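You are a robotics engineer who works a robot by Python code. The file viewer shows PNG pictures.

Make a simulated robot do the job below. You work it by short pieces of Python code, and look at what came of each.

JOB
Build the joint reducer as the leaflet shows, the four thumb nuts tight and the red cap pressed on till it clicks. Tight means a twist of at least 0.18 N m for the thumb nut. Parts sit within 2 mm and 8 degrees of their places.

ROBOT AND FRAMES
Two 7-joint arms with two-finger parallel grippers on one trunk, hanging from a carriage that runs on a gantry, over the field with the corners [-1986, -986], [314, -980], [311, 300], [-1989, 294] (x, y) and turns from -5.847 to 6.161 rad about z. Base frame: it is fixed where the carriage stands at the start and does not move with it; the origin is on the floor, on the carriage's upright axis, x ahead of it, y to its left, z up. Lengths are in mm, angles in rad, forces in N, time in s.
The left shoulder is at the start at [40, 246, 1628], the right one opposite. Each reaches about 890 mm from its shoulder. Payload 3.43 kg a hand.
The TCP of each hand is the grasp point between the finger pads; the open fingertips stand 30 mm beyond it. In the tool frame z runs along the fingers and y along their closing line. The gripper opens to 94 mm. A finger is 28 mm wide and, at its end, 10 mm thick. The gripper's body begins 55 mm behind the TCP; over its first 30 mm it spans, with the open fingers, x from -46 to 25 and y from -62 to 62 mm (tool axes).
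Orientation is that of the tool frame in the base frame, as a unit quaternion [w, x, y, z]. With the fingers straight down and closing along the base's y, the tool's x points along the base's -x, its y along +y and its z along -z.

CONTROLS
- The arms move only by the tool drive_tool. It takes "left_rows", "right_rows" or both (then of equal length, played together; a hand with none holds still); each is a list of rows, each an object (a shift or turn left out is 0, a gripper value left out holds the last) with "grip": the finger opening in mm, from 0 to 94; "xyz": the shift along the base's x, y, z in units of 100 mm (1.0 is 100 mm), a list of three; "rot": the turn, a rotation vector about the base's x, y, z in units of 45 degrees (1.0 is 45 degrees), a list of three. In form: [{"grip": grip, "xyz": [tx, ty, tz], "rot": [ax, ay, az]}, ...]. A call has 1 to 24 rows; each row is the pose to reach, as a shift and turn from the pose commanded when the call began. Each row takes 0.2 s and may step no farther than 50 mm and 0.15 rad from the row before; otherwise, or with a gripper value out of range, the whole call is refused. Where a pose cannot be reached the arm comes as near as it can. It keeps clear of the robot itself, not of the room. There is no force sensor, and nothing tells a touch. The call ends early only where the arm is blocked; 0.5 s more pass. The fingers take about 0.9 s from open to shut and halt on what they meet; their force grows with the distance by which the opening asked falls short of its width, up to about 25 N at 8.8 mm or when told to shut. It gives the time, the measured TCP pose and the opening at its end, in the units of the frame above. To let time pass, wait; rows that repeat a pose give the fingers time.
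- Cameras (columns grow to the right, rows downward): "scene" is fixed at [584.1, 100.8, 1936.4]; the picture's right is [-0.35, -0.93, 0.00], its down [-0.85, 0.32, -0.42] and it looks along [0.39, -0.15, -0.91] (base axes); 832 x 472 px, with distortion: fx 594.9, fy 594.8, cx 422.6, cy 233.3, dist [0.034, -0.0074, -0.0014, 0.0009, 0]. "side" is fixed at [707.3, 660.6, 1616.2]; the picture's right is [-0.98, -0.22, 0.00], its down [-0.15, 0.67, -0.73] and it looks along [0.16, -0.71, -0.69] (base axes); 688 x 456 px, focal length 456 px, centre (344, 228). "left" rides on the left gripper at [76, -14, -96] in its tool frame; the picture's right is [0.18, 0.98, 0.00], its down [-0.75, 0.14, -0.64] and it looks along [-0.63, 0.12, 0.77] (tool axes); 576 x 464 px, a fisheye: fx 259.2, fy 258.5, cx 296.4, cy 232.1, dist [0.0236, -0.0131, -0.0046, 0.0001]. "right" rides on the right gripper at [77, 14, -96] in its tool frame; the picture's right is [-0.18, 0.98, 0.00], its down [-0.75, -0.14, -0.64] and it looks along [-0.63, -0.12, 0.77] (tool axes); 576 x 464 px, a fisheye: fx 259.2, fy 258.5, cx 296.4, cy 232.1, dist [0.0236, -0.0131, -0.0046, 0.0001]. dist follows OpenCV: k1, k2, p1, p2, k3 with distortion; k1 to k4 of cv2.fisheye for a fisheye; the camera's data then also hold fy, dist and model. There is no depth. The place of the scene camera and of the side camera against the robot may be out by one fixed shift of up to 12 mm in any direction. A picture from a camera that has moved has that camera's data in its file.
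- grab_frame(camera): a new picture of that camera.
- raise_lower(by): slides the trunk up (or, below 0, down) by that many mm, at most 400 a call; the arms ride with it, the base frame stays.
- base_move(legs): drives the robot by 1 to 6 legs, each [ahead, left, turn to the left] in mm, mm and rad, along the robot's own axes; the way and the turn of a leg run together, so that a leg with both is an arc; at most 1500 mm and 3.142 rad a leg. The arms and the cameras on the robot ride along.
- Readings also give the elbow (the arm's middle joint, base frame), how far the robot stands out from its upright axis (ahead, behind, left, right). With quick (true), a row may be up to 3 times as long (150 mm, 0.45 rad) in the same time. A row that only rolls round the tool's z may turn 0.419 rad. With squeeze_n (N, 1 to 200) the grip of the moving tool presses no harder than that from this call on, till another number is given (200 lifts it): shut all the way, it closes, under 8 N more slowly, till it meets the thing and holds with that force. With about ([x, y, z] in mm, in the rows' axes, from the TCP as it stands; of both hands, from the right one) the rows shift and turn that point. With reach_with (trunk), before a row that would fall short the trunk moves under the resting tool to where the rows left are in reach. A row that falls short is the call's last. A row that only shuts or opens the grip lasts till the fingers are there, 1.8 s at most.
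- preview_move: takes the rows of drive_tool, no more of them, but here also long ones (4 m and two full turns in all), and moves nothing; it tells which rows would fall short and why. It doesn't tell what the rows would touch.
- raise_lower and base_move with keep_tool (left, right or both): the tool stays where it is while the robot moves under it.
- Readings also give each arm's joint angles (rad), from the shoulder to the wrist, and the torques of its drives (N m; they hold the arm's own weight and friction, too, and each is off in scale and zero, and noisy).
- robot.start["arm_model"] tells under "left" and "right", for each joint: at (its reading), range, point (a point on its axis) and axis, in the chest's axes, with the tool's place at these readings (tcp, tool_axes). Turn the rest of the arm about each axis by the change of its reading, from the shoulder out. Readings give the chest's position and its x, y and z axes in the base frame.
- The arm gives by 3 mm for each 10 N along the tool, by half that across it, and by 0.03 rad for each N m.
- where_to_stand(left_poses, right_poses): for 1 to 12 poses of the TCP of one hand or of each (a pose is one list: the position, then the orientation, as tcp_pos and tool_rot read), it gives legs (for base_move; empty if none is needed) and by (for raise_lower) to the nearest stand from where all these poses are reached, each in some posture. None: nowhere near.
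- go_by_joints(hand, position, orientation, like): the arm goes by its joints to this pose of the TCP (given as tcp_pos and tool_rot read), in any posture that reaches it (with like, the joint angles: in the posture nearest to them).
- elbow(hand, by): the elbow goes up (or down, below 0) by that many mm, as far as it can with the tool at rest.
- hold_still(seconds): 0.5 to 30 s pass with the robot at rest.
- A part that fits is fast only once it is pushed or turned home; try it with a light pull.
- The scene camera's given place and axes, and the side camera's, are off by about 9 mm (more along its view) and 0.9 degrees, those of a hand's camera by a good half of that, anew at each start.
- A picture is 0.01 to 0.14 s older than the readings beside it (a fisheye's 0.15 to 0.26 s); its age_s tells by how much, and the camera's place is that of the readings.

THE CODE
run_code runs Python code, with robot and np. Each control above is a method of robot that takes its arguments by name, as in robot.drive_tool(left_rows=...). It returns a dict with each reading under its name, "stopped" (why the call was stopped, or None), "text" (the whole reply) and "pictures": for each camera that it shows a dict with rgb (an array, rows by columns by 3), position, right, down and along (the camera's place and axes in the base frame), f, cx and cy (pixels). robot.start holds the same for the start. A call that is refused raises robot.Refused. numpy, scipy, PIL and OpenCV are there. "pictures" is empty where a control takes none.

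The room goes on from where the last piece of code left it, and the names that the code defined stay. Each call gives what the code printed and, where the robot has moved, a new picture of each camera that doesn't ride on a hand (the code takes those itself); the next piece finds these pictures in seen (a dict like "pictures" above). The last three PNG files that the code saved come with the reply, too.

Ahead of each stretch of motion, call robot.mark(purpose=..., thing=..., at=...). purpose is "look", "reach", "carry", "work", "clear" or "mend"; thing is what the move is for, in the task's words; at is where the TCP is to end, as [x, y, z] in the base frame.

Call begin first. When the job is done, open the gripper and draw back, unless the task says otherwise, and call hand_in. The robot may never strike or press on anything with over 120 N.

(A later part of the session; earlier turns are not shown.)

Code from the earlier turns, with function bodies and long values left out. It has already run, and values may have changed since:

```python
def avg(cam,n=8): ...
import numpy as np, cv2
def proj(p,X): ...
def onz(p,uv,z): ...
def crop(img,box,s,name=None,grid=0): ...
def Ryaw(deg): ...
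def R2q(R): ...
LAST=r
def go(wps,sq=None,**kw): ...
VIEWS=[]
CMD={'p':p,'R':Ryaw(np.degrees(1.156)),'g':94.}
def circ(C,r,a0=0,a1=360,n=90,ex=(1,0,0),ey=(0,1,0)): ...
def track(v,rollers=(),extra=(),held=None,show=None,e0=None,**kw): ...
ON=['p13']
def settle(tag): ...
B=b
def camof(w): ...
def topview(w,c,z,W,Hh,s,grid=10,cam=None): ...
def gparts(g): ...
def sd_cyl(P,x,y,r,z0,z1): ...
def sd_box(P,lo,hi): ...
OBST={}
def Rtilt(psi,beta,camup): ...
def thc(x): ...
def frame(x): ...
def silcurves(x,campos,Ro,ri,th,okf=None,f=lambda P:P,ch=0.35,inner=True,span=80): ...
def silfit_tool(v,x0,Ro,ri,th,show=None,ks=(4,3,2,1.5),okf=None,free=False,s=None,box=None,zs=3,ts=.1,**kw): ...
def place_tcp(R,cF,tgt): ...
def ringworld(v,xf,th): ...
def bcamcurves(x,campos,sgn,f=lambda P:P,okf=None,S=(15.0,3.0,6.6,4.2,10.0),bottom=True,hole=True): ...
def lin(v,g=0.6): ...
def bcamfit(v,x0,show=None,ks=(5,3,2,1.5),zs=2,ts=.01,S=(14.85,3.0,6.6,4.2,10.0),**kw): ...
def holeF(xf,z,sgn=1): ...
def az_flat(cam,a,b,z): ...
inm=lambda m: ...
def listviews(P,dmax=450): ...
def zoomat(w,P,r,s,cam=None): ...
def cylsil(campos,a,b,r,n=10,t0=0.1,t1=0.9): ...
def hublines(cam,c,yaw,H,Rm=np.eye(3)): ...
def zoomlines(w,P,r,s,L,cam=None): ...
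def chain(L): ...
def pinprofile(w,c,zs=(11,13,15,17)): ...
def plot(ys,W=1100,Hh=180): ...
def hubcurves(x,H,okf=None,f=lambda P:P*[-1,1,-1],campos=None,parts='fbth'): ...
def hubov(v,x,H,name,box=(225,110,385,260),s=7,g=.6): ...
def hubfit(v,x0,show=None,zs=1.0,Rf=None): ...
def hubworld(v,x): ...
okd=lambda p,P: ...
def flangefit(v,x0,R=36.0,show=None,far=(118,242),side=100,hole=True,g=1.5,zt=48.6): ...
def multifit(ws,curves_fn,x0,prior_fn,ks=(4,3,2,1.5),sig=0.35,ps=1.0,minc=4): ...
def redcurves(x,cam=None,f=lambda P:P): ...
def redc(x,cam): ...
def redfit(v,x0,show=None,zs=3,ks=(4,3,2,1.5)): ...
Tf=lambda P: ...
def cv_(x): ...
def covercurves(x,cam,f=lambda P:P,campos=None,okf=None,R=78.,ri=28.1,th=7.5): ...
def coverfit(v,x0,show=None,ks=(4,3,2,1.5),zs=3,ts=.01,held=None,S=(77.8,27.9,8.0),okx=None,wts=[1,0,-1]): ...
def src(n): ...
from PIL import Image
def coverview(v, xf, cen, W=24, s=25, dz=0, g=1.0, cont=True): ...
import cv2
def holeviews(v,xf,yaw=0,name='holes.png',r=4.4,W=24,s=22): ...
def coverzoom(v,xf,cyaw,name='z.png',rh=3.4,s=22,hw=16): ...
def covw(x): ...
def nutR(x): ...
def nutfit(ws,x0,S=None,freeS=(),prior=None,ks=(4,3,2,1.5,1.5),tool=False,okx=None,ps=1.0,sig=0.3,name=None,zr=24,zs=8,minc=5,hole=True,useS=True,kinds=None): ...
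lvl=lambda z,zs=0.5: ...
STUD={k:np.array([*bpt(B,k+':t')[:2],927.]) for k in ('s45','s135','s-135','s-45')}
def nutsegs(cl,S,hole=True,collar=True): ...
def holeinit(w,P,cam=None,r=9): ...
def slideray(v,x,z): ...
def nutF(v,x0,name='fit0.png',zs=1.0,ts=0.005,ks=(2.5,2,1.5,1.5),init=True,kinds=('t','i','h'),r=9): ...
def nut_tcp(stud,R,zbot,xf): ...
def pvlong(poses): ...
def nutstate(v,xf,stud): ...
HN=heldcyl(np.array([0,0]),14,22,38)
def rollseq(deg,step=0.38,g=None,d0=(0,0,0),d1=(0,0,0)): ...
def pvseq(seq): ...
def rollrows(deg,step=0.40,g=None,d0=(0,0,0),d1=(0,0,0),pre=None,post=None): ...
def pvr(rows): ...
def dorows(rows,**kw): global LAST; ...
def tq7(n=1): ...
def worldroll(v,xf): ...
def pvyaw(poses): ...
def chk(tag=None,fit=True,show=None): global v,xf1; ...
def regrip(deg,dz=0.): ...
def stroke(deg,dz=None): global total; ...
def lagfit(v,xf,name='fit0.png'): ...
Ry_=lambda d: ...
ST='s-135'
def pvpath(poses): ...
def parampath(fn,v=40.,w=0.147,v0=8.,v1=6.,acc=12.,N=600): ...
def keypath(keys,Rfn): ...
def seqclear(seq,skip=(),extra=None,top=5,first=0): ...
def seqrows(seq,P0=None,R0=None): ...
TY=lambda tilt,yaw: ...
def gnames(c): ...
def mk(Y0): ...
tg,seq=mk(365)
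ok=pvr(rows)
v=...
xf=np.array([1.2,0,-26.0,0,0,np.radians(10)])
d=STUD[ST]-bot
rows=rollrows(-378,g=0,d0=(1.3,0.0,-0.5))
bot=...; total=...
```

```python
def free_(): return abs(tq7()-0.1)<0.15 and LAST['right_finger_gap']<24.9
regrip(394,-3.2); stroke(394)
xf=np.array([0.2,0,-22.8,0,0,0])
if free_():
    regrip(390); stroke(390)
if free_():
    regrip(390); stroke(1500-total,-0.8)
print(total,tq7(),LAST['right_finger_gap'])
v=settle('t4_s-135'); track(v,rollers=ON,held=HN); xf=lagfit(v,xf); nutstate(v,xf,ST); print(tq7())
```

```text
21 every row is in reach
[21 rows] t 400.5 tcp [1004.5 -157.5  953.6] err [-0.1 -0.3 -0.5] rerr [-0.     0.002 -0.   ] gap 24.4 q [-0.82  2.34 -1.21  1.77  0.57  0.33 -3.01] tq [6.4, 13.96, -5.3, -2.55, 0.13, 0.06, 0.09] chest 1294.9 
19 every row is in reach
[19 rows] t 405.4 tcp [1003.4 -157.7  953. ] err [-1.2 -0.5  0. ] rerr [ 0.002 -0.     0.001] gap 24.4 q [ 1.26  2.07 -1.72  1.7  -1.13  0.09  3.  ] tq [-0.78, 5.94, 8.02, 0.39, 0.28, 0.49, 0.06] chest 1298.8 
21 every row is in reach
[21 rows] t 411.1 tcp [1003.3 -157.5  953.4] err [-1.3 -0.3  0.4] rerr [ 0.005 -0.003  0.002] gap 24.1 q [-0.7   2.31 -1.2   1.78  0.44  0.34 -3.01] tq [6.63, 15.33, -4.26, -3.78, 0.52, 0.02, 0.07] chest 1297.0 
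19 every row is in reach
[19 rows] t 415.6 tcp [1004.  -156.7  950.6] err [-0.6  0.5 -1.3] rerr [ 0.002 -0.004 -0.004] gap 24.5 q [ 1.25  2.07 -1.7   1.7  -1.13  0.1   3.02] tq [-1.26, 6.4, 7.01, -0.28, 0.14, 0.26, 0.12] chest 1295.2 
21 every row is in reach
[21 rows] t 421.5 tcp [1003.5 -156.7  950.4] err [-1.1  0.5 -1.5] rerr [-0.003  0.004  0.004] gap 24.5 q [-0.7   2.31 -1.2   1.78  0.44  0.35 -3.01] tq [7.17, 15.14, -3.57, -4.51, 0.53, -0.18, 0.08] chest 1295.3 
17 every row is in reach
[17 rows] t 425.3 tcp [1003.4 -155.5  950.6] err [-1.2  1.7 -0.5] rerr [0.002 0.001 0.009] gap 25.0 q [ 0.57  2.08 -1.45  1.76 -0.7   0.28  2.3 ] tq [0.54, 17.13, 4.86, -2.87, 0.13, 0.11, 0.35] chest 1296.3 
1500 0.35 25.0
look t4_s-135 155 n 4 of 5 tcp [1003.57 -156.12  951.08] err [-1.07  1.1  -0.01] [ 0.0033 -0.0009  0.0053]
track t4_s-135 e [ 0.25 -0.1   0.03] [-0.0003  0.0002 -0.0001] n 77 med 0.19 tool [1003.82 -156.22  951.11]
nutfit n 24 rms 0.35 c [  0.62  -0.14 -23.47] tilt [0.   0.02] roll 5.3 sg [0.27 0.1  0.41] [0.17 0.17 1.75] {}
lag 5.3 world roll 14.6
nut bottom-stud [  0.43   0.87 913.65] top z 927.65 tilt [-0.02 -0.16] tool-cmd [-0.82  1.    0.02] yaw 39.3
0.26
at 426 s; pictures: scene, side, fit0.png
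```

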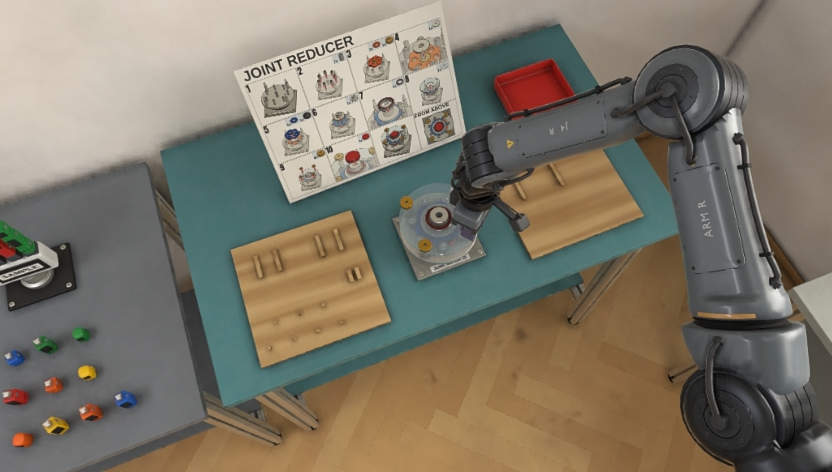

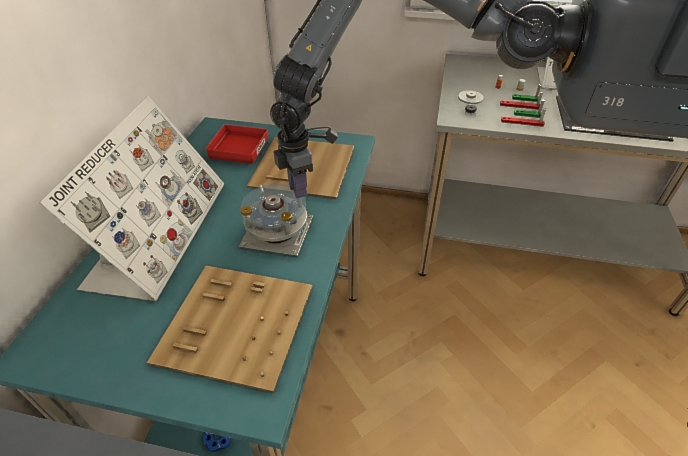

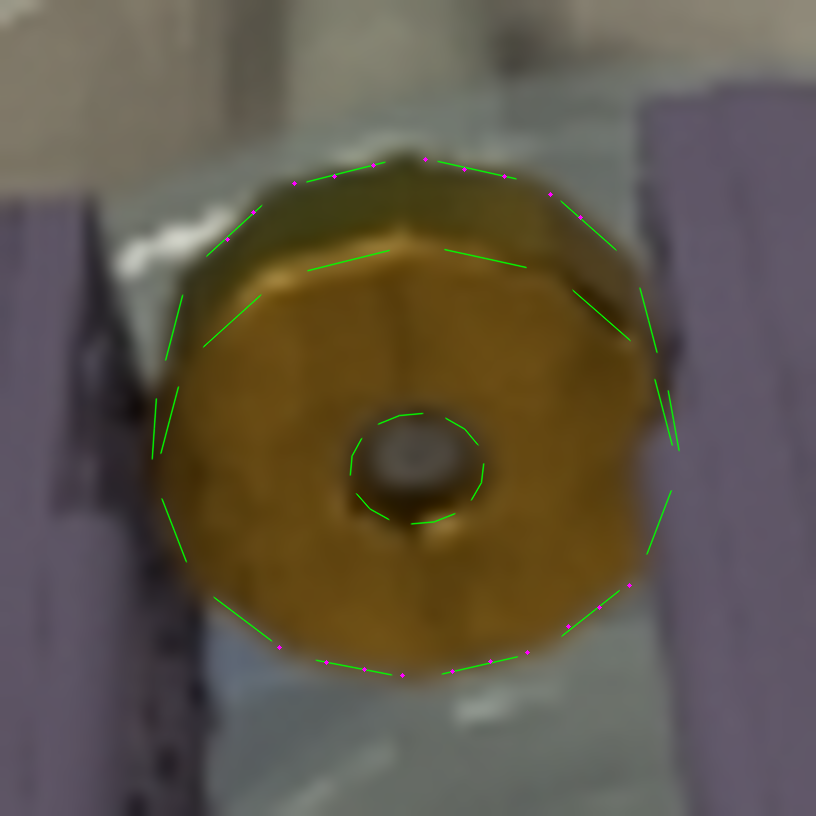

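```python
r=dorows(rollrows(-29,g=0,step=0.25))
print(r['right_joint torques'][6],r['right_finger_gap'])
v=settle('t5_s-135'); track(v,rollers=ON,held=HN); xf=lagfit(v,xf); print(tq7())
Image.fromarray(v['rgb']).resize((1152,928),Image.LANCZOS).save('cur.png')
```

```text
[3 rows] t 426.7 tcp [1002.9 -155.7  950.6] err [-1.7  1.5 -0.5] rerr [ 0.    -0.002  0.014] gap 24.9 q [ 0.66  2.07 -1.49  1.75 -0.77  0.26  2.77] tq [0.8, 16.16, 5.24, -2.46, 0.22, 0.04, 0.38] chest 1296.3 
0.38 24.9
look t5_s-135 156 n 4 of 5 tcp [1002.7  -156.36  950.58] err [-1.94  0.86 -0.5 ] [ 0.0011 -0.0024  0.0084]
track t5_s-135 e [ 0.65 -0.13  0.41] [ 0.001  -0.0015 -0.0003] n 125 med 0.17 tool [1003.35 -156.49  951.  ]
nutfit n 21 rms 0.23 c [  1.07  -0.08 -23.38] tilt [-0.    0.01] roll 5.6 sg [0.28 0.12 0.43] [0.17 0.17 1.85] {}
lag 5.6 world roll 16.0
0.21
at 427 s; pictures: scene, side, fit0.png, cur.png
```

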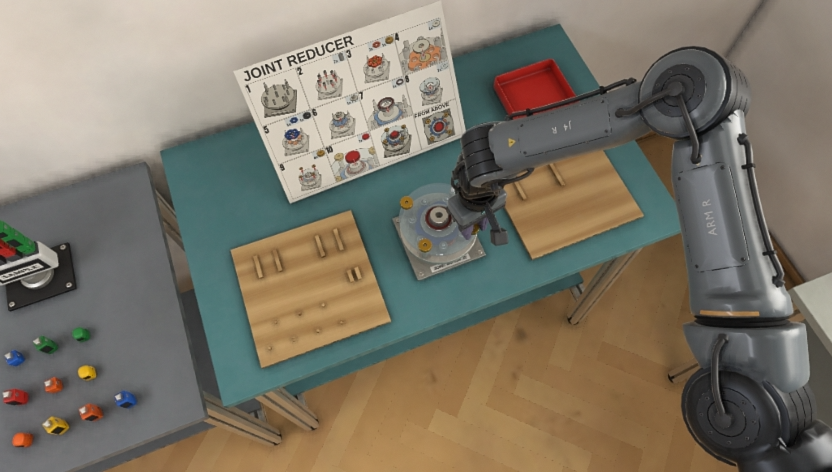

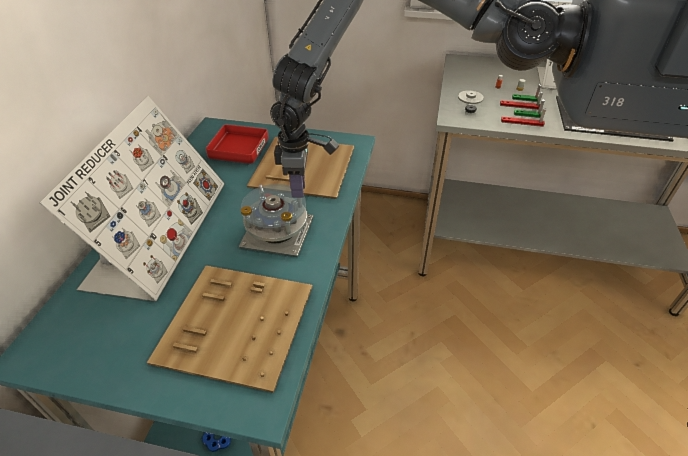

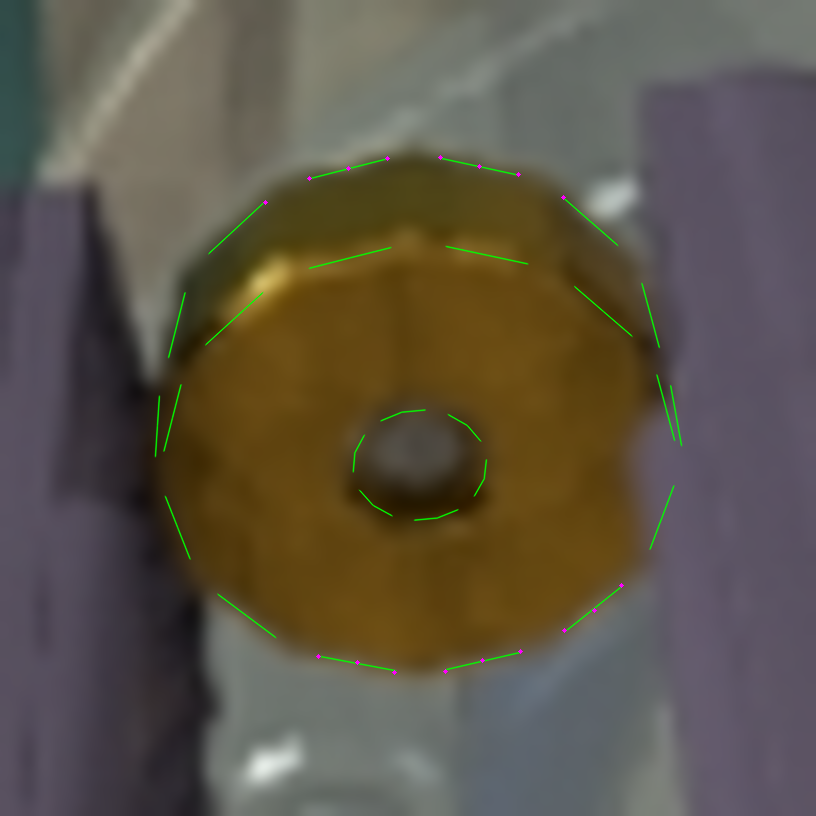

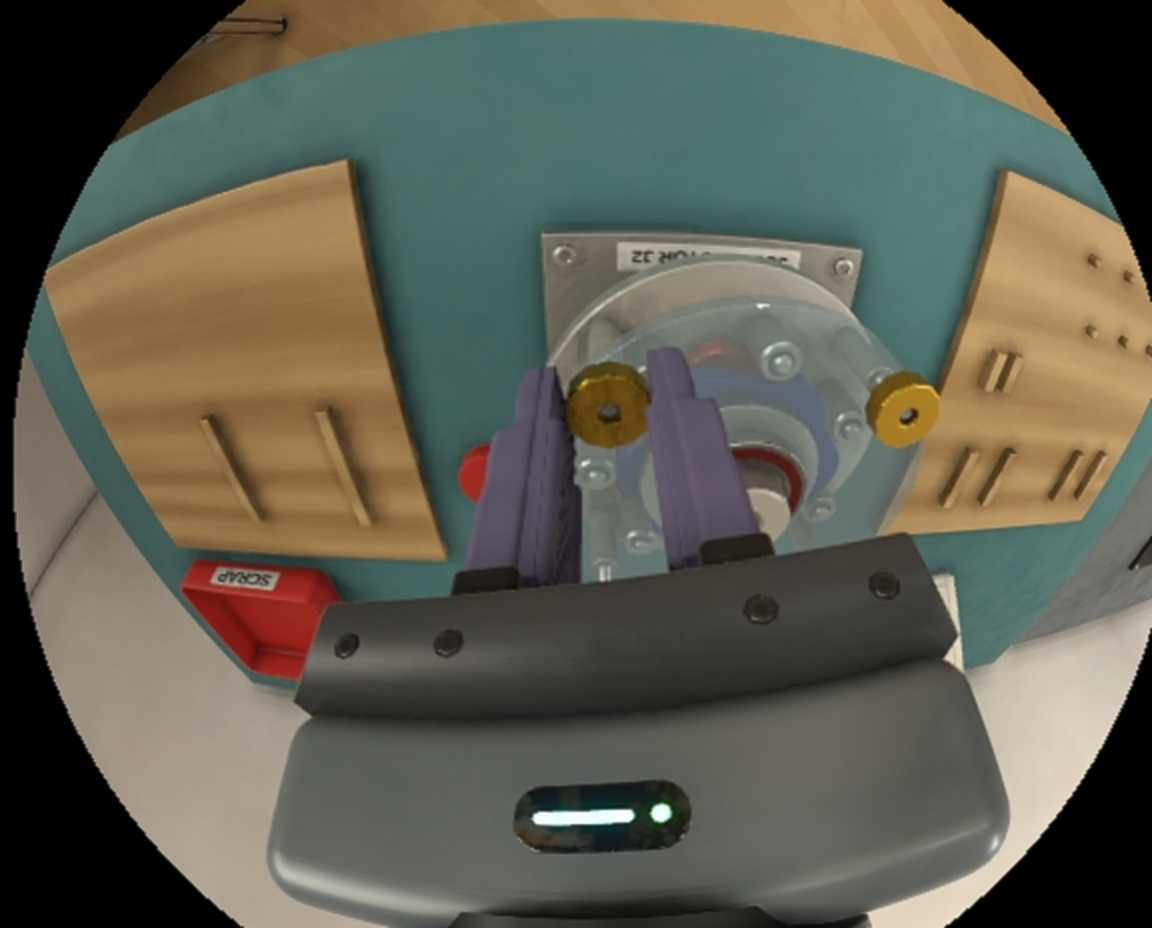

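```python
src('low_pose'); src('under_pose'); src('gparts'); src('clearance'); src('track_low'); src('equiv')
P4=np.array([1092,-156.3,837.])
def unocc(w,P):
    c=camof(w)['position']; ts=np.linspace(0,1,400)[:,None]; Q=P+(c-P)*ts; rr=np.hypot(Q[:,0]-B[0],Q[:,1]-B[1])
    return not (((rr<78)&(Q[:,2]>863)&(Q[:,2]<873.2))|((rr<46.7)&(Q[:,2]<863))).any()
lv=[l for l in listviews(P4,600) if unocc(VIEWS[l[0]],P4)]; print(lv)
for k in ('n4','cap','boardR','scrap','leaf','screw1-1','motor','round','bplate','table'): print(k,OBST[k])
```

```text
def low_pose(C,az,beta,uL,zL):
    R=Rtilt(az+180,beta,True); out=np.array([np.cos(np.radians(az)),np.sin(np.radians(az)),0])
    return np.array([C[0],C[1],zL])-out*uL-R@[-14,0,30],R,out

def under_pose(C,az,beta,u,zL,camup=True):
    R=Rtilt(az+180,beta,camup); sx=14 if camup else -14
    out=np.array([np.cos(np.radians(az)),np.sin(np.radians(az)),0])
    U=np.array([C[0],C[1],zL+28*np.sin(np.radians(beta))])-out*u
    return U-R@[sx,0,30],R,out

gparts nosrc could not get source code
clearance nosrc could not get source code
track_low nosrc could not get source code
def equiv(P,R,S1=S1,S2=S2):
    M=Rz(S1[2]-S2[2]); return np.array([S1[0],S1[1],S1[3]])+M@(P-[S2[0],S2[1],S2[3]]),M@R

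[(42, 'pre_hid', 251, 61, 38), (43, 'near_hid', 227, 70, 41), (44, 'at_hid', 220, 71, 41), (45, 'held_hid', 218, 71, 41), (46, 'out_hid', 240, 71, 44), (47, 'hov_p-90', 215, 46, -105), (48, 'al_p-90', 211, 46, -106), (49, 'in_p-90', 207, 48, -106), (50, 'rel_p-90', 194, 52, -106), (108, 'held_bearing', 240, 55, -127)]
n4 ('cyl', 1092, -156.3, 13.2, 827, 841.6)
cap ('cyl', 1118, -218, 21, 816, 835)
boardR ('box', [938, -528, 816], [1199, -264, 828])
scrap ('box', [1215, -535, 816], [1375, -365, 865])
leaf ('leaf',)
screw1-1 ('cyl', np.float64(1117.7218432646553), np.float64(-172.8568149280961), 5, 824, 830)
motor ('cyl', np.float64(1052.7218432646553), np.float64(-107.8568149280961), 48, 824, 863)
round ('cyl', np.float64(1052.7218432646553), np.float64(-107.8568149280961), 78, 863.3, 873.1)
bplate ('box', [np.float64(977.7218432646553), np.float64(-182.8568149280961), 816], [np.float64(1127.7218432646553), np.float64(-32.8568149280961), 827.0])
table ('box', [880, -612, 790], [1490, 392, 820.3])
at 427 s; pictures: none, as the robot has not moved
```

```python
def unocc_f(ws):
    def f_(p,P,j):
        c=camof(ws[j])['position']; ts=np.linspace(0.002,1,300)[:,None,None]; Q=P[None]+(c-P)[None]*ts; rr=np.hypot(Q[...,0]-B[0],Q[...,1]-B[1])
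        return ~(((rr<79.5)&(Q[...,2]>862)&(Q[...,2]<874))|((rr<47.5)&(Q[...,2]<863))).any(0)
    return f_
ws=[VIEWS[i] for i in (47,50,108,44)]
for roll in (0,0.26):
    xn4,_=nutfit(ws,np.array([1092,-156.3,841.2,0,0,roll]),prior=lvl(841.1,0.5),name='fit0.png',ks=(3,2,1.5,1.5),okx=dict(f=unocc_f(ws)),kinds=('t','b','v','c','cs'),zr=28,zs=7,minc=3)
ims=[cv2.resize(VIEWS[i]['rgb'],None,fx=1.4,fy=1.4,interpolation=cv2.INTER_CUBIC) for i in (50,44)]
Image.fromarray(np.hstack(ims)).save('z.png')
```

```text
nutfit n 115 rms 0.76 c [1091.79 -155.15  840.99] tilt [0.16 0.24] roll 3.7 sg [0.35 0.44 0.3 ] [0.27 0.26 1.58] {}
nutfit n 115 rms 0.8 c [1091.72 -155.28  841.03] tilt [0.19 0.2 ] roll 16.4 sg [0.35 0.44 0.3 ] [0.27 0.26 1.55] {}
at 427 s; pictures: fit0.png, z.png
```

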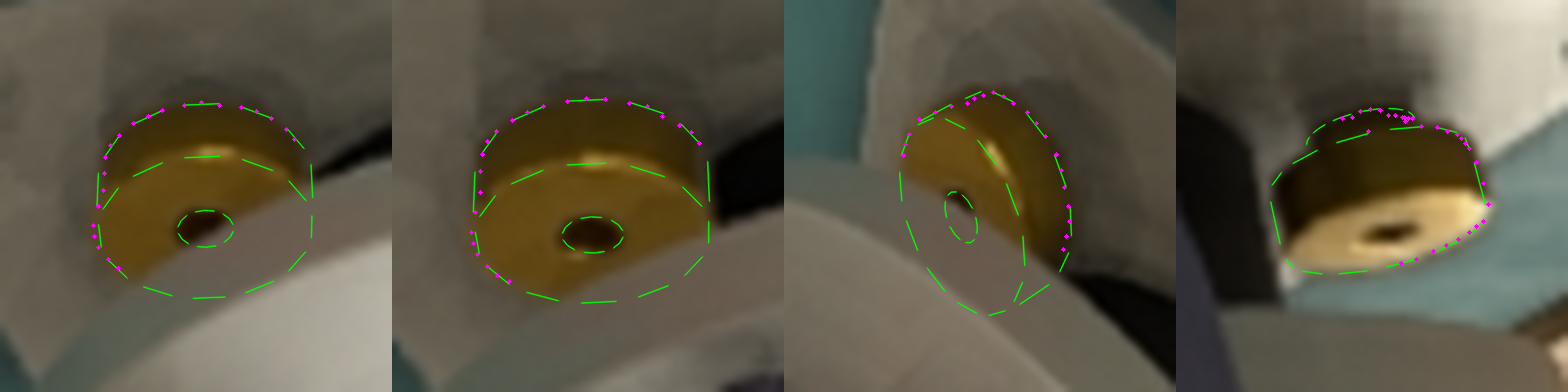

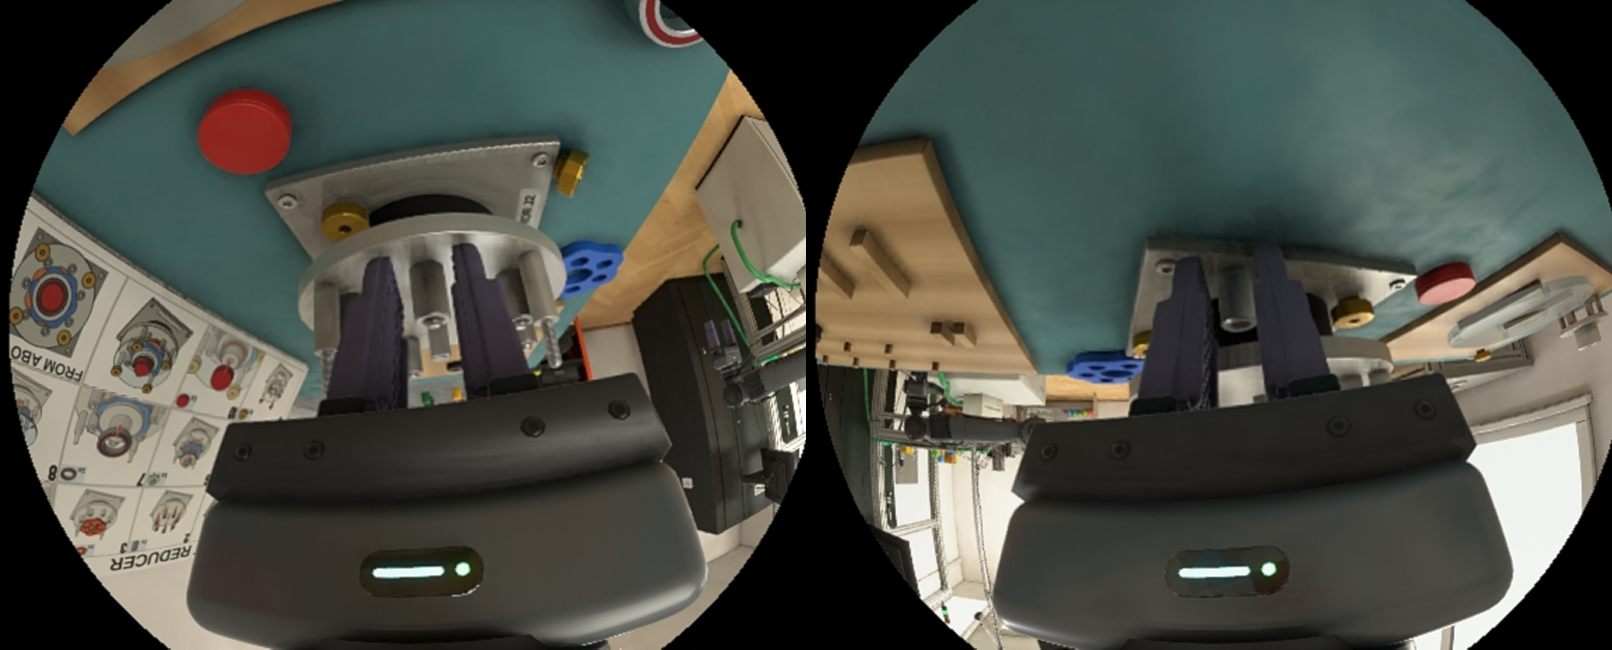

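```python
gp=gparts(34)
print(type(gp)); 
for k,P in (gp.items() if isinstance(gp,dict) else gp): 
    print(k,P.shape,P.min(0).round(1),P.max(0).round(1))
    if k in('finger','body'):
        for z0 in np.unique(P[:,2].round(0))[::2]:
            Q=P[np.abs(P[:,2]-z0)<0.6]; print('   z',z0,'x',Q[:,0].min(),Q[:,0].max(),'y',np.abs(Q[:,1]).min().round(1),Q[:,1].max().round(1))
sd=avg('side',10); sc=avg('scene',10)
A=sd['rgb'][110:230,250:370]; Bc=sc['rgb'][130:270,410:550]
Image.fromarray(np.hstack([cv2.resize(A,(840,840),interpolation=cv2.INTER_LANCZOS4),cv2.resize(Bc,(840,840),interpolation=cv2.INTER_LANCZOS4)])).save('z.png')
```

```text
<class 'dict'>
finger (4456, 3) [-17. -32. -58.] [17. 32. 30.]
   z -58.0 x -17.0 17.0 y 17.0 32.0
   z -50.0 x -17.0 17.0 y 17.0 32.0
   z -42.0 x -17.0 17.0 y 17.0 32.0
   z -37.0 x -15.0 15.0 y 17.0 31.0
   z -32.0 x -15.0 15.0 y 17.0 31.0
   z -27.0 x -15.0 15.0 y 17.0 31.0
   z -22.0 x -15.0 15.0 y 17.0 31.0
   z -18.0 x -15.0 15.0 y 17.0 31.0
   z -13.0 x -15.0 15.0 y 17.0 31.0
   z -8.0 x -15.0 15.0 y 17.0 31.0
   z -3.0 x -15.0 15.0 y 17.0 31.0
   z 2.0 x -15.0 15.0 y 17.0 31.0
   z 5.0 x -14.0 14.0 y 17.0 27.0
   z 8.0 x -14.0 14.0 y 17.0 27.0
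   z 11.0 x -14.0 14.0 y 17.0 27.0
   z 14.0 x -14.0 14.0 y 17.0 27.0
   z 17.0 x -14.0 14.0 y 17.0 27.0
   z 20.0 x -14.0 14.0 y 17.0 27.0
   z 23.0 x -14.0 14.0 y 17.0 27.0
   z 26.0 x -14.0 14.0 y 17.0 27.0
   z 29.0 x -14.0 14.0 y 17.0 27.0
body (3030, 3) [ -47.  -47. -120.] [ 25.  47. -55.]
   z -120.0 x -26.0 25.0 y 0.0 47.0
   z -112.0 x -26.0 25.0 y 0.0 47.0
   z -109.0 x -26.0 25.0 y 0.0 47.0
   z -105.0 x -26.0 25.0 y 0.0 47.0
   z -101.0 x -47.0 25.0 y 0.0 47.0
   z -97.0 x -26.0 25.0 y 0.0 47.0
   z -93.0 x -26.0 25.0 y 0.0 47.0
   z -89.0 x -47.0 25.0 y 0.0 47.0
   z -83.0 x -47.0 -26.0 y 0.0 30.0
   z -80.0 x -47.0 -26.0 y 0.0 30.0
   z -77.0 x -47.0 -26.0 y 0.0 30.0
   z -71.0 x -47.0 -26.0 y 0.0 30.0
   z -68.0 x -47.0 -26.0 y 0.0 30.0
   z -65.0 x -47.0 -26.0 y 0.0 30.0
   z -62.0 x -47.0 -26.0 y 0.0 30.0
   z -55.0 x -26.0 25.0 y 0.0 47.0
wrist (660, 3) [ -61.7  -61.9 -251.6] [  62.    61.8 -115. ]
cam (548, 3) [  35.    -4.4 -135. ] [109.   35.3 -83.1]
at 427 s; pictures: z.png
```

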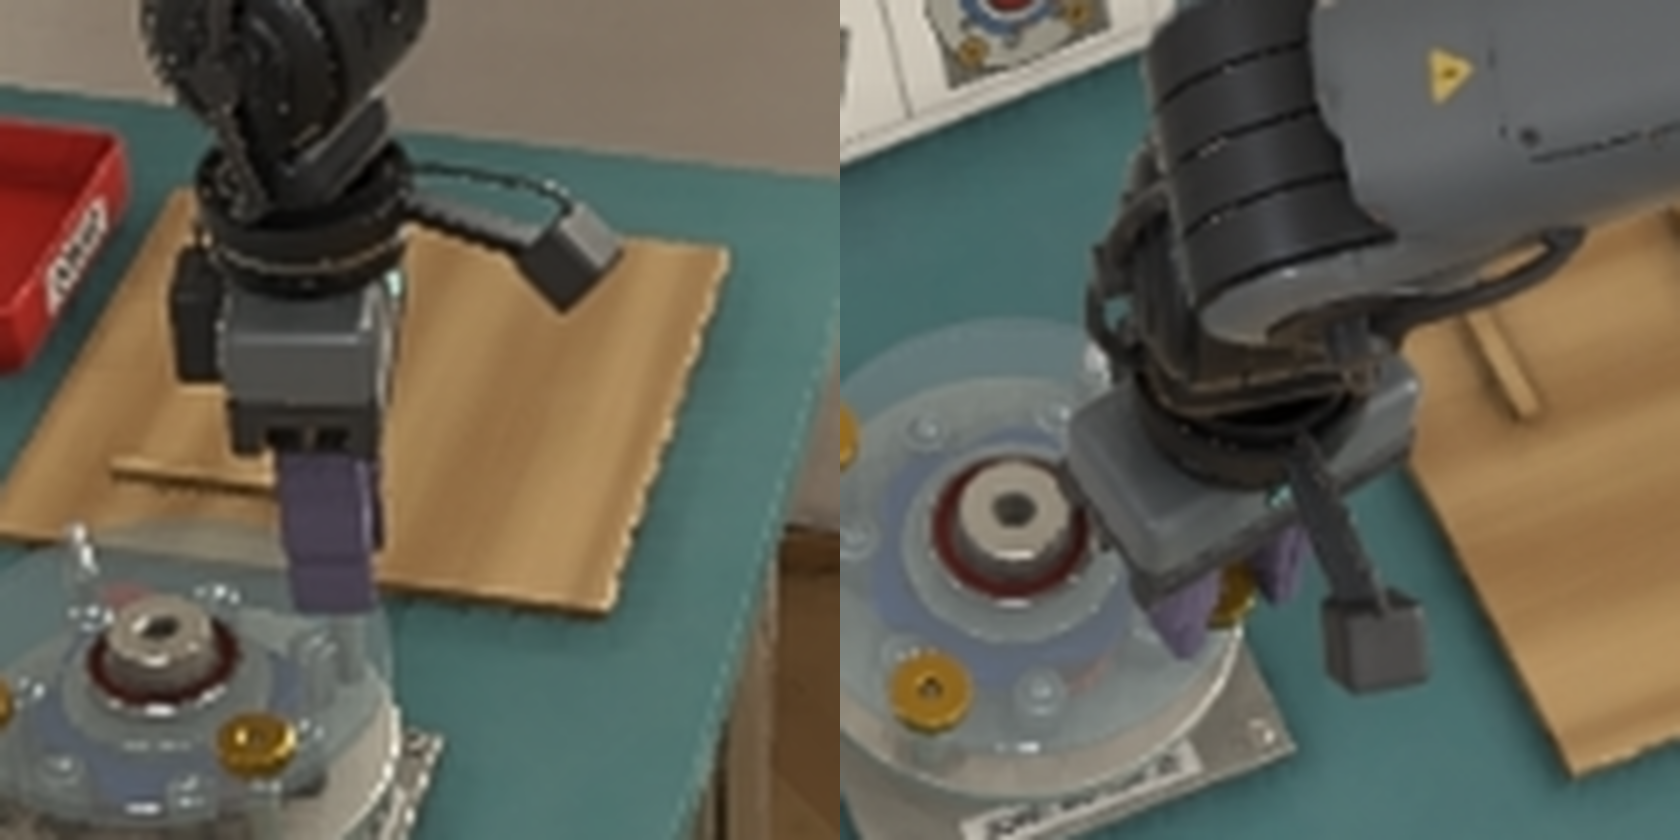

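```python
T_=v['T']; R_=v['TR']
def boxl(x0,x1,y0,y1,z0,z1):
    c=np.array([[x,y,z] for x in(x0,x1) for y in(y0,y1) for z in(z0,z1)],float)
    return [c[[i,j]] for i in range(8) for j in range(i+1,8) if bin(i^j).count('1')==1]
def ovl(cam,box,s,L,shift=(0,0)):
    im=cv2.resize(cam['rgb'][box[1]:box[3],box[0]:box[2]],None,fx=s,fy=s,interpolation=cv2.INTER_LANCZOS4)
    for l,col in L:
        q=(proj(cam,l)+shift-box[:2]+.5)*s; cv2.polylines(im,[np.round(q).astype(np.int32)],False,col,1,cv2.LINE_AA)
    return im
Wd=lambda P:P@R_.T+T_
L=[(Wd(l),(0,255,0)) for l in boxl(-14,14,12,22,5,32)]+[(Wd(l),(255,255,0)) for l in boxl(-25,25,-58,58,-110,-55)]+[(Wd(l),(255,0,255)) for l in boxl(-46,-26,-20,20,-105,-70)]
L+=[(circ(np.array([*STUD['s135'][:2],928.5]),13,n=30),(0,255,255)),(circ(np.array([B[0],B[1],927.5]),17.5,n=30),(0,255,255))]
im=ovl(sd,np.array([255,120,345,225]),11,L)
Image.fromarray(im).save('z.png')
```

```text
at 427 s; pictures: z.png
```

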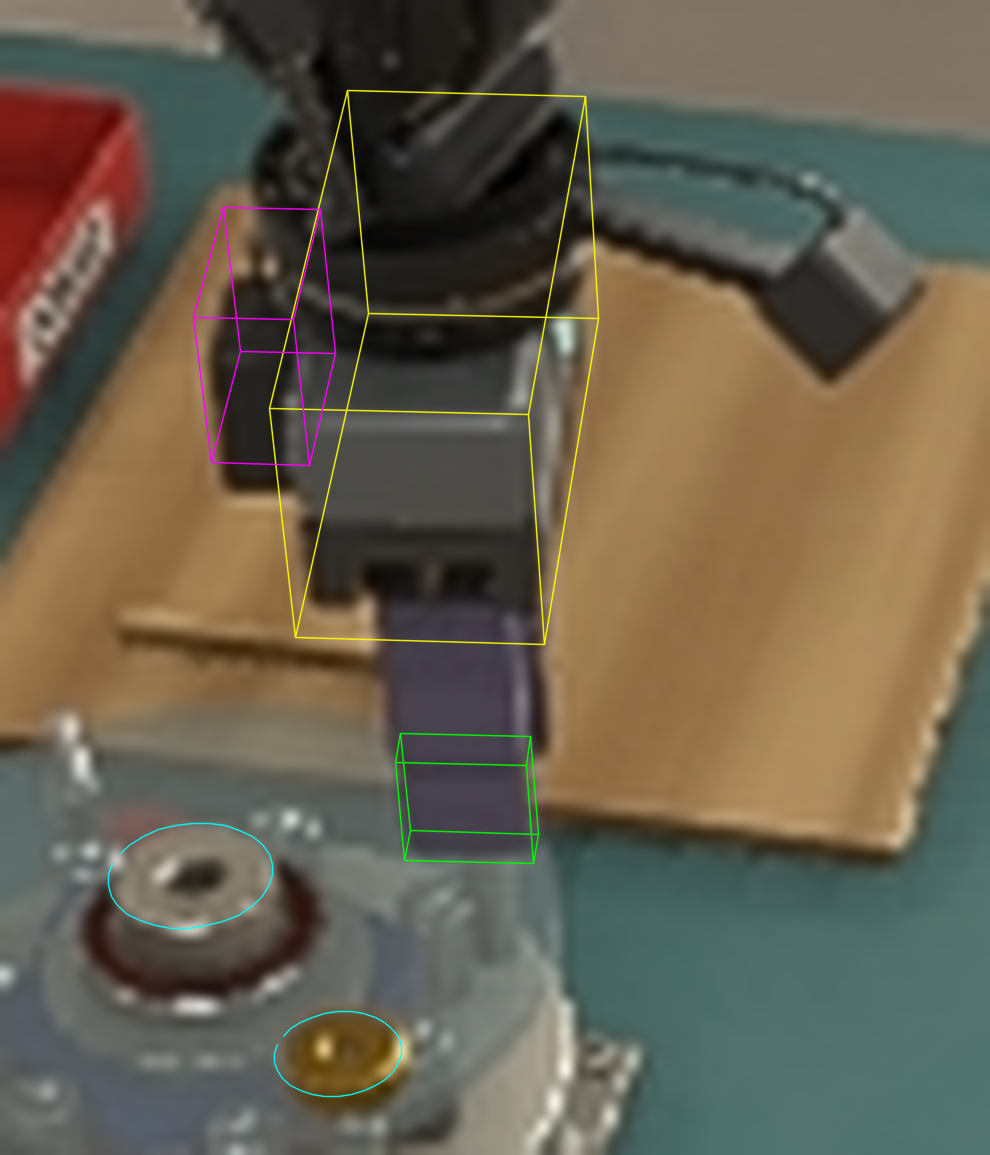

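```python
# better fits of cap and board edge from tracked views
print(Rtilt(180-66,72,True).round(2))
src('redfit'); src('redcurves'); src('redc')
w=VIEWS[121]; cw=camof(w)
print('board corner (far left)',onz(cw,np.array([85.5,58.]),827.3))
w=VIEWS[149]; cw=camof(w); print('near corner',onz(cw,np.array([454.,209.]),827.3), onz(cw,np.array([370.,10.]),827.3))
w=VIEWS[156]; cw=camof(w); print('corners',onz(cw,np.array([174.,79.5]),827.3), onz(cw,np.array([222.,280.]),827.3))
Image.fromarray(np.hstack([topview(VIEWS[121],(1110,-215),827.3,130,130,6),topview(VIEWS[149],(1110,-215),827.3,130,130,6)]) if isinstance(topview(VIEWS[121],(1110,-215),827.3,20,20,2),np.ndarray) else np.hstack([np.array(topview(VIEWS[121],(1110,-215),827.3,130,130,6)),np.array(topview(VIEWS[149],(1110,-215),827.3,130,130,6))])).save('z.png')
```

```text
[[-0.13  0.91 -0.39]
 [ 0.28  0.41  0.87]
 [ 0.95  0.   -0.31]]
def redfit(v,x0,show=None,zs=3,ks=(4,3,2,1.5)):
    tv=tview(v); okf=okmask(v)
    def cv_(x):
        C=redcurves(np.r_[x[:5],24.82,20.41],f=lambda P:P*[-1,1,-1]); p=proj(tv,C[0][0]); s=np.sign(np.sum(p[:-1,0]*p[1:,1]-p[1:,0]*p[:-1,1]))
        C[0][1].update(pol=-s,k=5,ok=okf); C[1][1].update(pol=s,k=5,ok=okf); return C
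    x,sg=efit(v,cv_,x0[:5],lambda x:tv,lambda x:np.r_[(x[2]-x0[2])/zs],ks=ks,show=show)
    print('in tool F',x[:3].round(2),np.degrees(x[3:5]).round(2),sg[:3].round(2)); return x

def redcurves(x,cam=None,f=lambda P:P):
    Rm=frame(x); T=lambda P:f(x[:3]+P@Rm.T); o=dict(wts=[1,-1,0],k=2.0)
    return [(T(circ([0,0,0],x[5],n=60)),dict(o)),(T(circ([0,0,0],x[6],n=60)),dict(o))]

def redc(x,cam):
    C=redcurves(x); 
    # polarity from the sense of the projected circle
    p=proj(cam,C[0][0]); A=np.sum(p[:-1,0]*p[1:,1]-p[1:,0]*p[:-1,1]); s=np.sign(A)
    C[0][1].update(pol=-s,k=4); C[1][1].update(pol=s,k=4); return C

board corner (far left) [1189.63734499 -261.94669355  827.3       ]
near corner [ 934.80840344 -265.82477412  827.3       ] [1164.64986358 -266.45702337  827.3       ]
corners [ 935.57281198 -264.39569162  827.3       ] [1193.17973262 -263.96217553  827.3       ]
at 427 s; pictures: z.png
```

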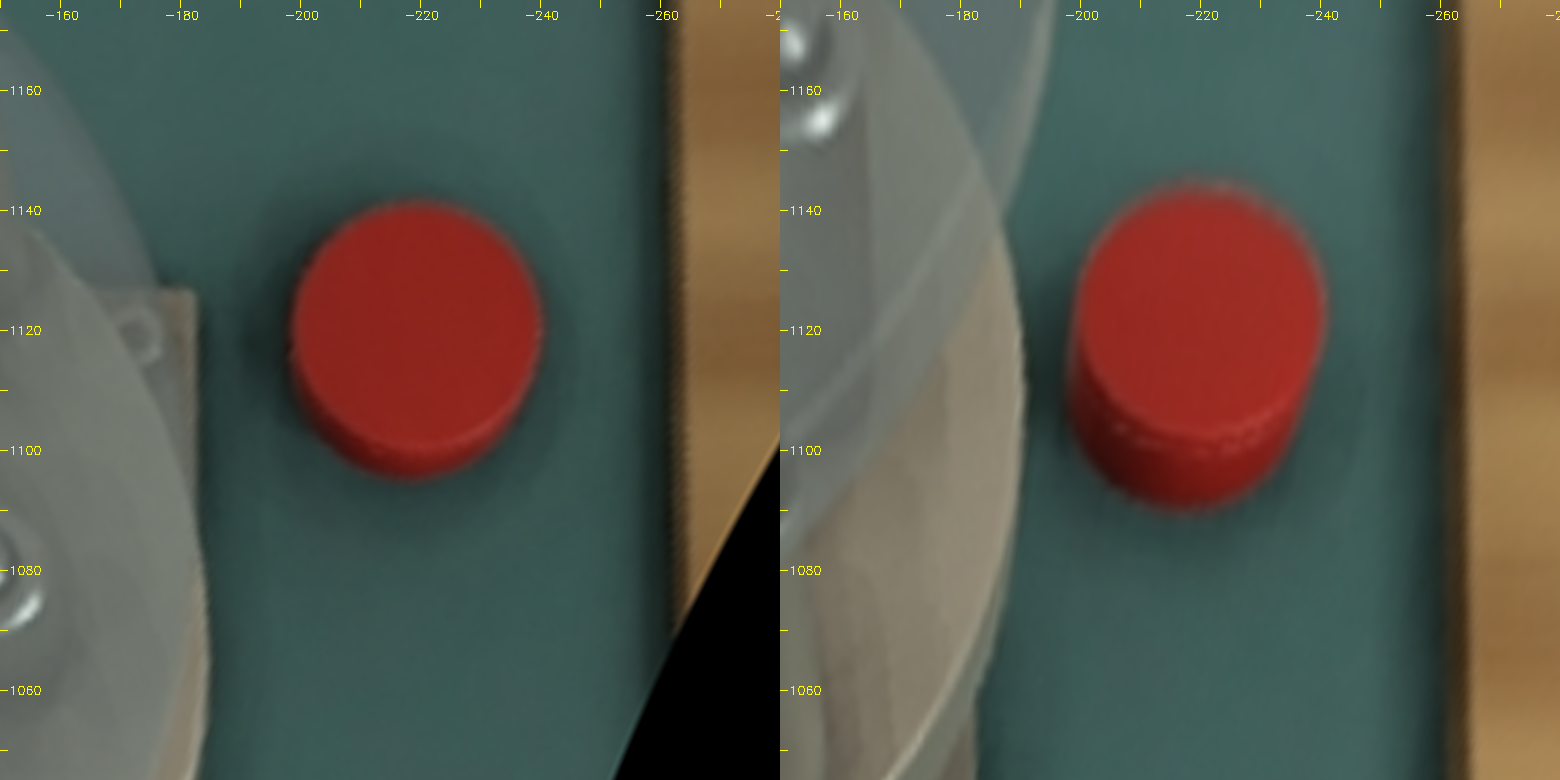

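```python
OBST['cap']=('cyl',1118.3,-218.8,21,816,831.5); OBST['n4']=('cyl',1091.8,-155.4,13.2,827,841.2); OBST.pop('n1',None)
OBST['nut-135']=('cyl',STUD['s-135'][0],STUD['s-135'][1],13,914,929)
OBST['boardR']=('box',[935,-528,816],[1195,-263.5,827.5]); OBST['table']=('box',[880,-612,790],[1490,392,819.3])
C4=np.array([1091.8,-155.4]); TIP=32.3
def edgepts(x0,x1,y0,y1,z0,z1,st=1.0):
    return np.vstack([np.linspace(l[0],l[1],max(2,int(np.linalg.norm(l[1]-l[0])/st)+1)) for l in boxl(x0,x1,y0,y1,z0,z1)])
def fparts(g):
    f=np.vstack([edgepts(-14,14,g/2,g/2+10,4,TIP,.7),edgepts(-14,14,g/2+5,g/2+5,4,TIP,.7),edgepts(-15,15,g/2,g/2+14,-37,4),edgepts(-17,17,g/2,g/2+15,-58,-37)]); f=np.vstack([f,f*[1,-1,1]])
    return dict(finger=f,body=edgepts(-25,25,-58,58,-110,-55,2),box=edgepts(-46,-25,-17,17,-105,-59))
def sdo(P,o): return sd_cyl(P,*o[1:]) if o[0]=='cyl' else sd_box(P,np.array(o[1]),np.array(o[2]))
def lowp(az,beta,rhoL,zL,C=None):
    C=C4 if C is None else C
    R=Rtilt(az+180,beta,True); out=np.array([np.cos(np.radians(az)),np.sin(np.radians(az)),0])
    return np.array([C[0],C[1],zL])+out*rhoL-R@[-14,0,TIP],R,out
def fclear(P,R,g,obs=('round','motor','bplate','screw1-1','cap','boardR','table','cover')):
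    o={}
    for k,Q in fparts(g).items():
        W_=Q@R.T+P
        for ob in obs:
            d=sdo(W_,OBST[ob]).min()
            if d<6: o[k[0:3]+'/'+ob]=round(float(d),1)
    return o
for az in (-58,-62,-66,-70):
    for beta in (72,73,74,75):
        zL=828.0
        # deepest rhoL with 0.9 to the rim
        for rho in np.arange(-6,10,0.25):
            P,R,out=lowp(az,beta,rho,zL); W_=fparts(31)['finger']@R.T+P
            if sdo(W_,OBST['round']).min()>=0.95: break
        t=np.tan(np.radians(90-beta))
        print(az,beta,'rhoL',rho,'tip edge at top/bottom of head',round(rho-(841-zL)*t,1),round(rho-(832-zL)*t,1),fclear(P,R,31),'W',(P-190*R[:,2]).round())
```

```text
-58 72 rhoL 1.75 tip edge at top/bottom of head -2.5 0.5 {'fin/round': 1.0, 'fin/bplate': 1.0, 'fin/screw1-1': 5.0, 'box/boardR': 4.0} W [1202. -333.  910.]
-58 73 rhoL 0.25 tip edge at top/bottom of head -3.7 -1.0 {'fin/round': 1.0, 'fin/motor': 5.6, 'fin/bplate': 1.0, 'fin/screw1-1': 5.1, 'box/boardR': 2.5, 'box/table': 4.8} W [1202. -332.  906.]
-58 74 rhoL -1.5 tip edge at top/bottom of head -5.2 -2.6 {'fin/round': 1.0, 'fin/motor': 4.4, 'fin/bplate': 1.0, 'fin/screw1-1': 4.8, 'box/cap': 4.2, 'box/boardR': 1.1, 'box/table': 3.1} W [1202. -332.  903.]
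-58 75 rhoL -2.25 tip edge at top/bottom of head -5.7 -3.3 {'fin/round': 1.0, 'fin/motor': 4.1, 'fin/bplate': 1.0, 'fin/screw1-1': 4.4, 'box/cap': 3.1, 'box/boardR': -0.5, 'box/table': 1.4} W [1202. -333.  899.]
-62 72 rhoL 2.75 tip edge at top/bottom of head -1.5 1.5 {'fin/round': 1.0, 'fin/bplate': 1.0, 'fin/screw1-1': 4.3, 'box/boardR': 2.7} W [1190. -341.  910.]
-62 73 rhoL 1.25 tip edge at top/bottom of head -2.7 0.0 {'fin/round': 1.0, 'fin/motor': 5.5, 'fin/bplate': 1.0, 'fin/screw1-1': 4.3, 'box/boardR': 1.3, 'box/table': 4.8} W [1190. -341.  906.]
-62 74 rhoL -0.5 tip edge at top/bottom of head -4.2 -1.6 {'fin/round': 1.0, 'fin/motor': 4.2, 'fin/bplate': 1.0, 'fin/screw1-1': 4.5, 'box/boardR': 0.0, 'box/table': 3.1} W [1190. -340.  903.]
-62 75 rhoL -1.25 tip edge at top/bottom of head -4.7 -2.3 {'fin/round': 1.0, 'fin/motor': 3.9, 'fin/bplate': 1.0, 'fin/screw1-1': 4.3, 'box/cap': 5.0, 'box/boardR': -1.3, 'box/table': 1.4} W [1190. -341.  899.]
-66 72 rhoL 3.75 tip edge at top/bottom of head -0.5 2.5 {'fin/round': 1.0, 'fin/bplate': 1.0, 'fin/screw1-1': 3.6, 'box/boardR': 1.5} W [1178. -348.  910.]
-66 73 rhoL 2.25 tip edge at top/bottom of head -1.7 1.0 {'fin/round': 1.0, 'fin/motor': 5.4, 'fin/bplate': 1.0, 'fin/screw1-1': 3.7, 'box/boardR': 0.4, 'box/table': 4.8} W [1178. -348.  906.]
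-66 74 rhoL 0.5 tip edge at top/bottom of head -3.2 -0.6 {'fin/round': 1.0, 'fin/motor': 4.1, 'fin/bplate': 1.0, 'fin/screw1-1': 3.9, 'box/boardR': -0.7, 'box/table': 3.1} W [1177. -348.  903.]
-66 75 rhoL 0.0 tip edge at top/bottom of head -3.5 -1.1 {'fin/round': 1.2, 'fin/motor': 4.1, 'fin/bplate': 1.0, 'fin/screw1-1': 3.7, 'box/boardR': -2.1, 'box/table': 1.4} W [1178. -348.  899.]
-70 72 rhoL 5.0 tip edge at top/bottom of head 0.8 3.7 {'fin/round': 1.0, 'fin/bplate': 1.0, 'fin/screw1-1': 2.9, 'box/boardR': 0.6} W [1164. -355.  910.]
-70 73 rhoL 3.5 tip edge at top/bottom of head -0.5 2.3 {'fin/round': 1.0, 'fin/motor': 5.4, 'fin/bplate': 1.0, 'fin/screw1-1': 3.1, 'box/boardR': -0.5, 'box/table': 4.8} W [1164. -355.  906.]
-70 74 rhoL 1.75 tip edge at top/bottom of head -2.0 0.6 {'fin/round': 1.0, 'fin/motor': 4.1, 'fin/bplate': 1.0, 'fin/screw1-1': 3.3, 'box/boardR': -1.5, 'box/table': 3.1} W [1164. -354.  903.]
-70 75 rhoL 1.25 tip edge at top/bottom of head -2.2 0.2 {'fin/round': 1.1, 'fin/motor': 4.0, 'fin/bplate': 1.0, 'fin/screw1-1': 3.1, 'box/boardR': -2.9, 'box/table': 1.4} W [1164. -355.  899.]
at 427 s; pictures: none, as the robot has not moved
```

```python
def pose7(P,R): return [float(t) for t in P]+[float(t) for t in R2q(R)]
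for az in (-60,-64,-68,-72):
    P,R,out=lowp(az,73,1.5,828.)
    poses=[pose7(P-R[:,2]*30,R),pose7(P,R),pose7(P-R[:,2]*35+[0,0,105],R),pose7(P+[9.8,-1.2,92],R)]
    r=robot.where_to_stand(right_poses=poses); print(az,r['text'][:300])
ims=[cv2.resize(sc['rgb'][45:145,480:600],None,fx=7,fy=7,interpolation=cv2.INTER_LANCZOS4),cv2.resize(sd['rgb'][110:180,195:279],None,fx=10,fy=10,interpolation=cv2.INTER_LANCZOS4)]
Image.fromarray(np.hstack(ims)).save('z.png')
crop(VIEWS[156]['rgb'],(80,265,190,350),9,'z2.png',grid=10)
```

```text
-60 legs: [[-72.9, -5.4, 0.0]]
by: -300.0
-64 legs: [[-72.9, -5.4, 0.0]]
by: -300.0
-68 legs: [[-72.9, -5.4, 0.0]]
by: -300.0
-72 legs: [[-72.9, -5.4, 0.0]]
by: -300.0
at 427 s; pictures: scene, side, z.png, z2.png
```

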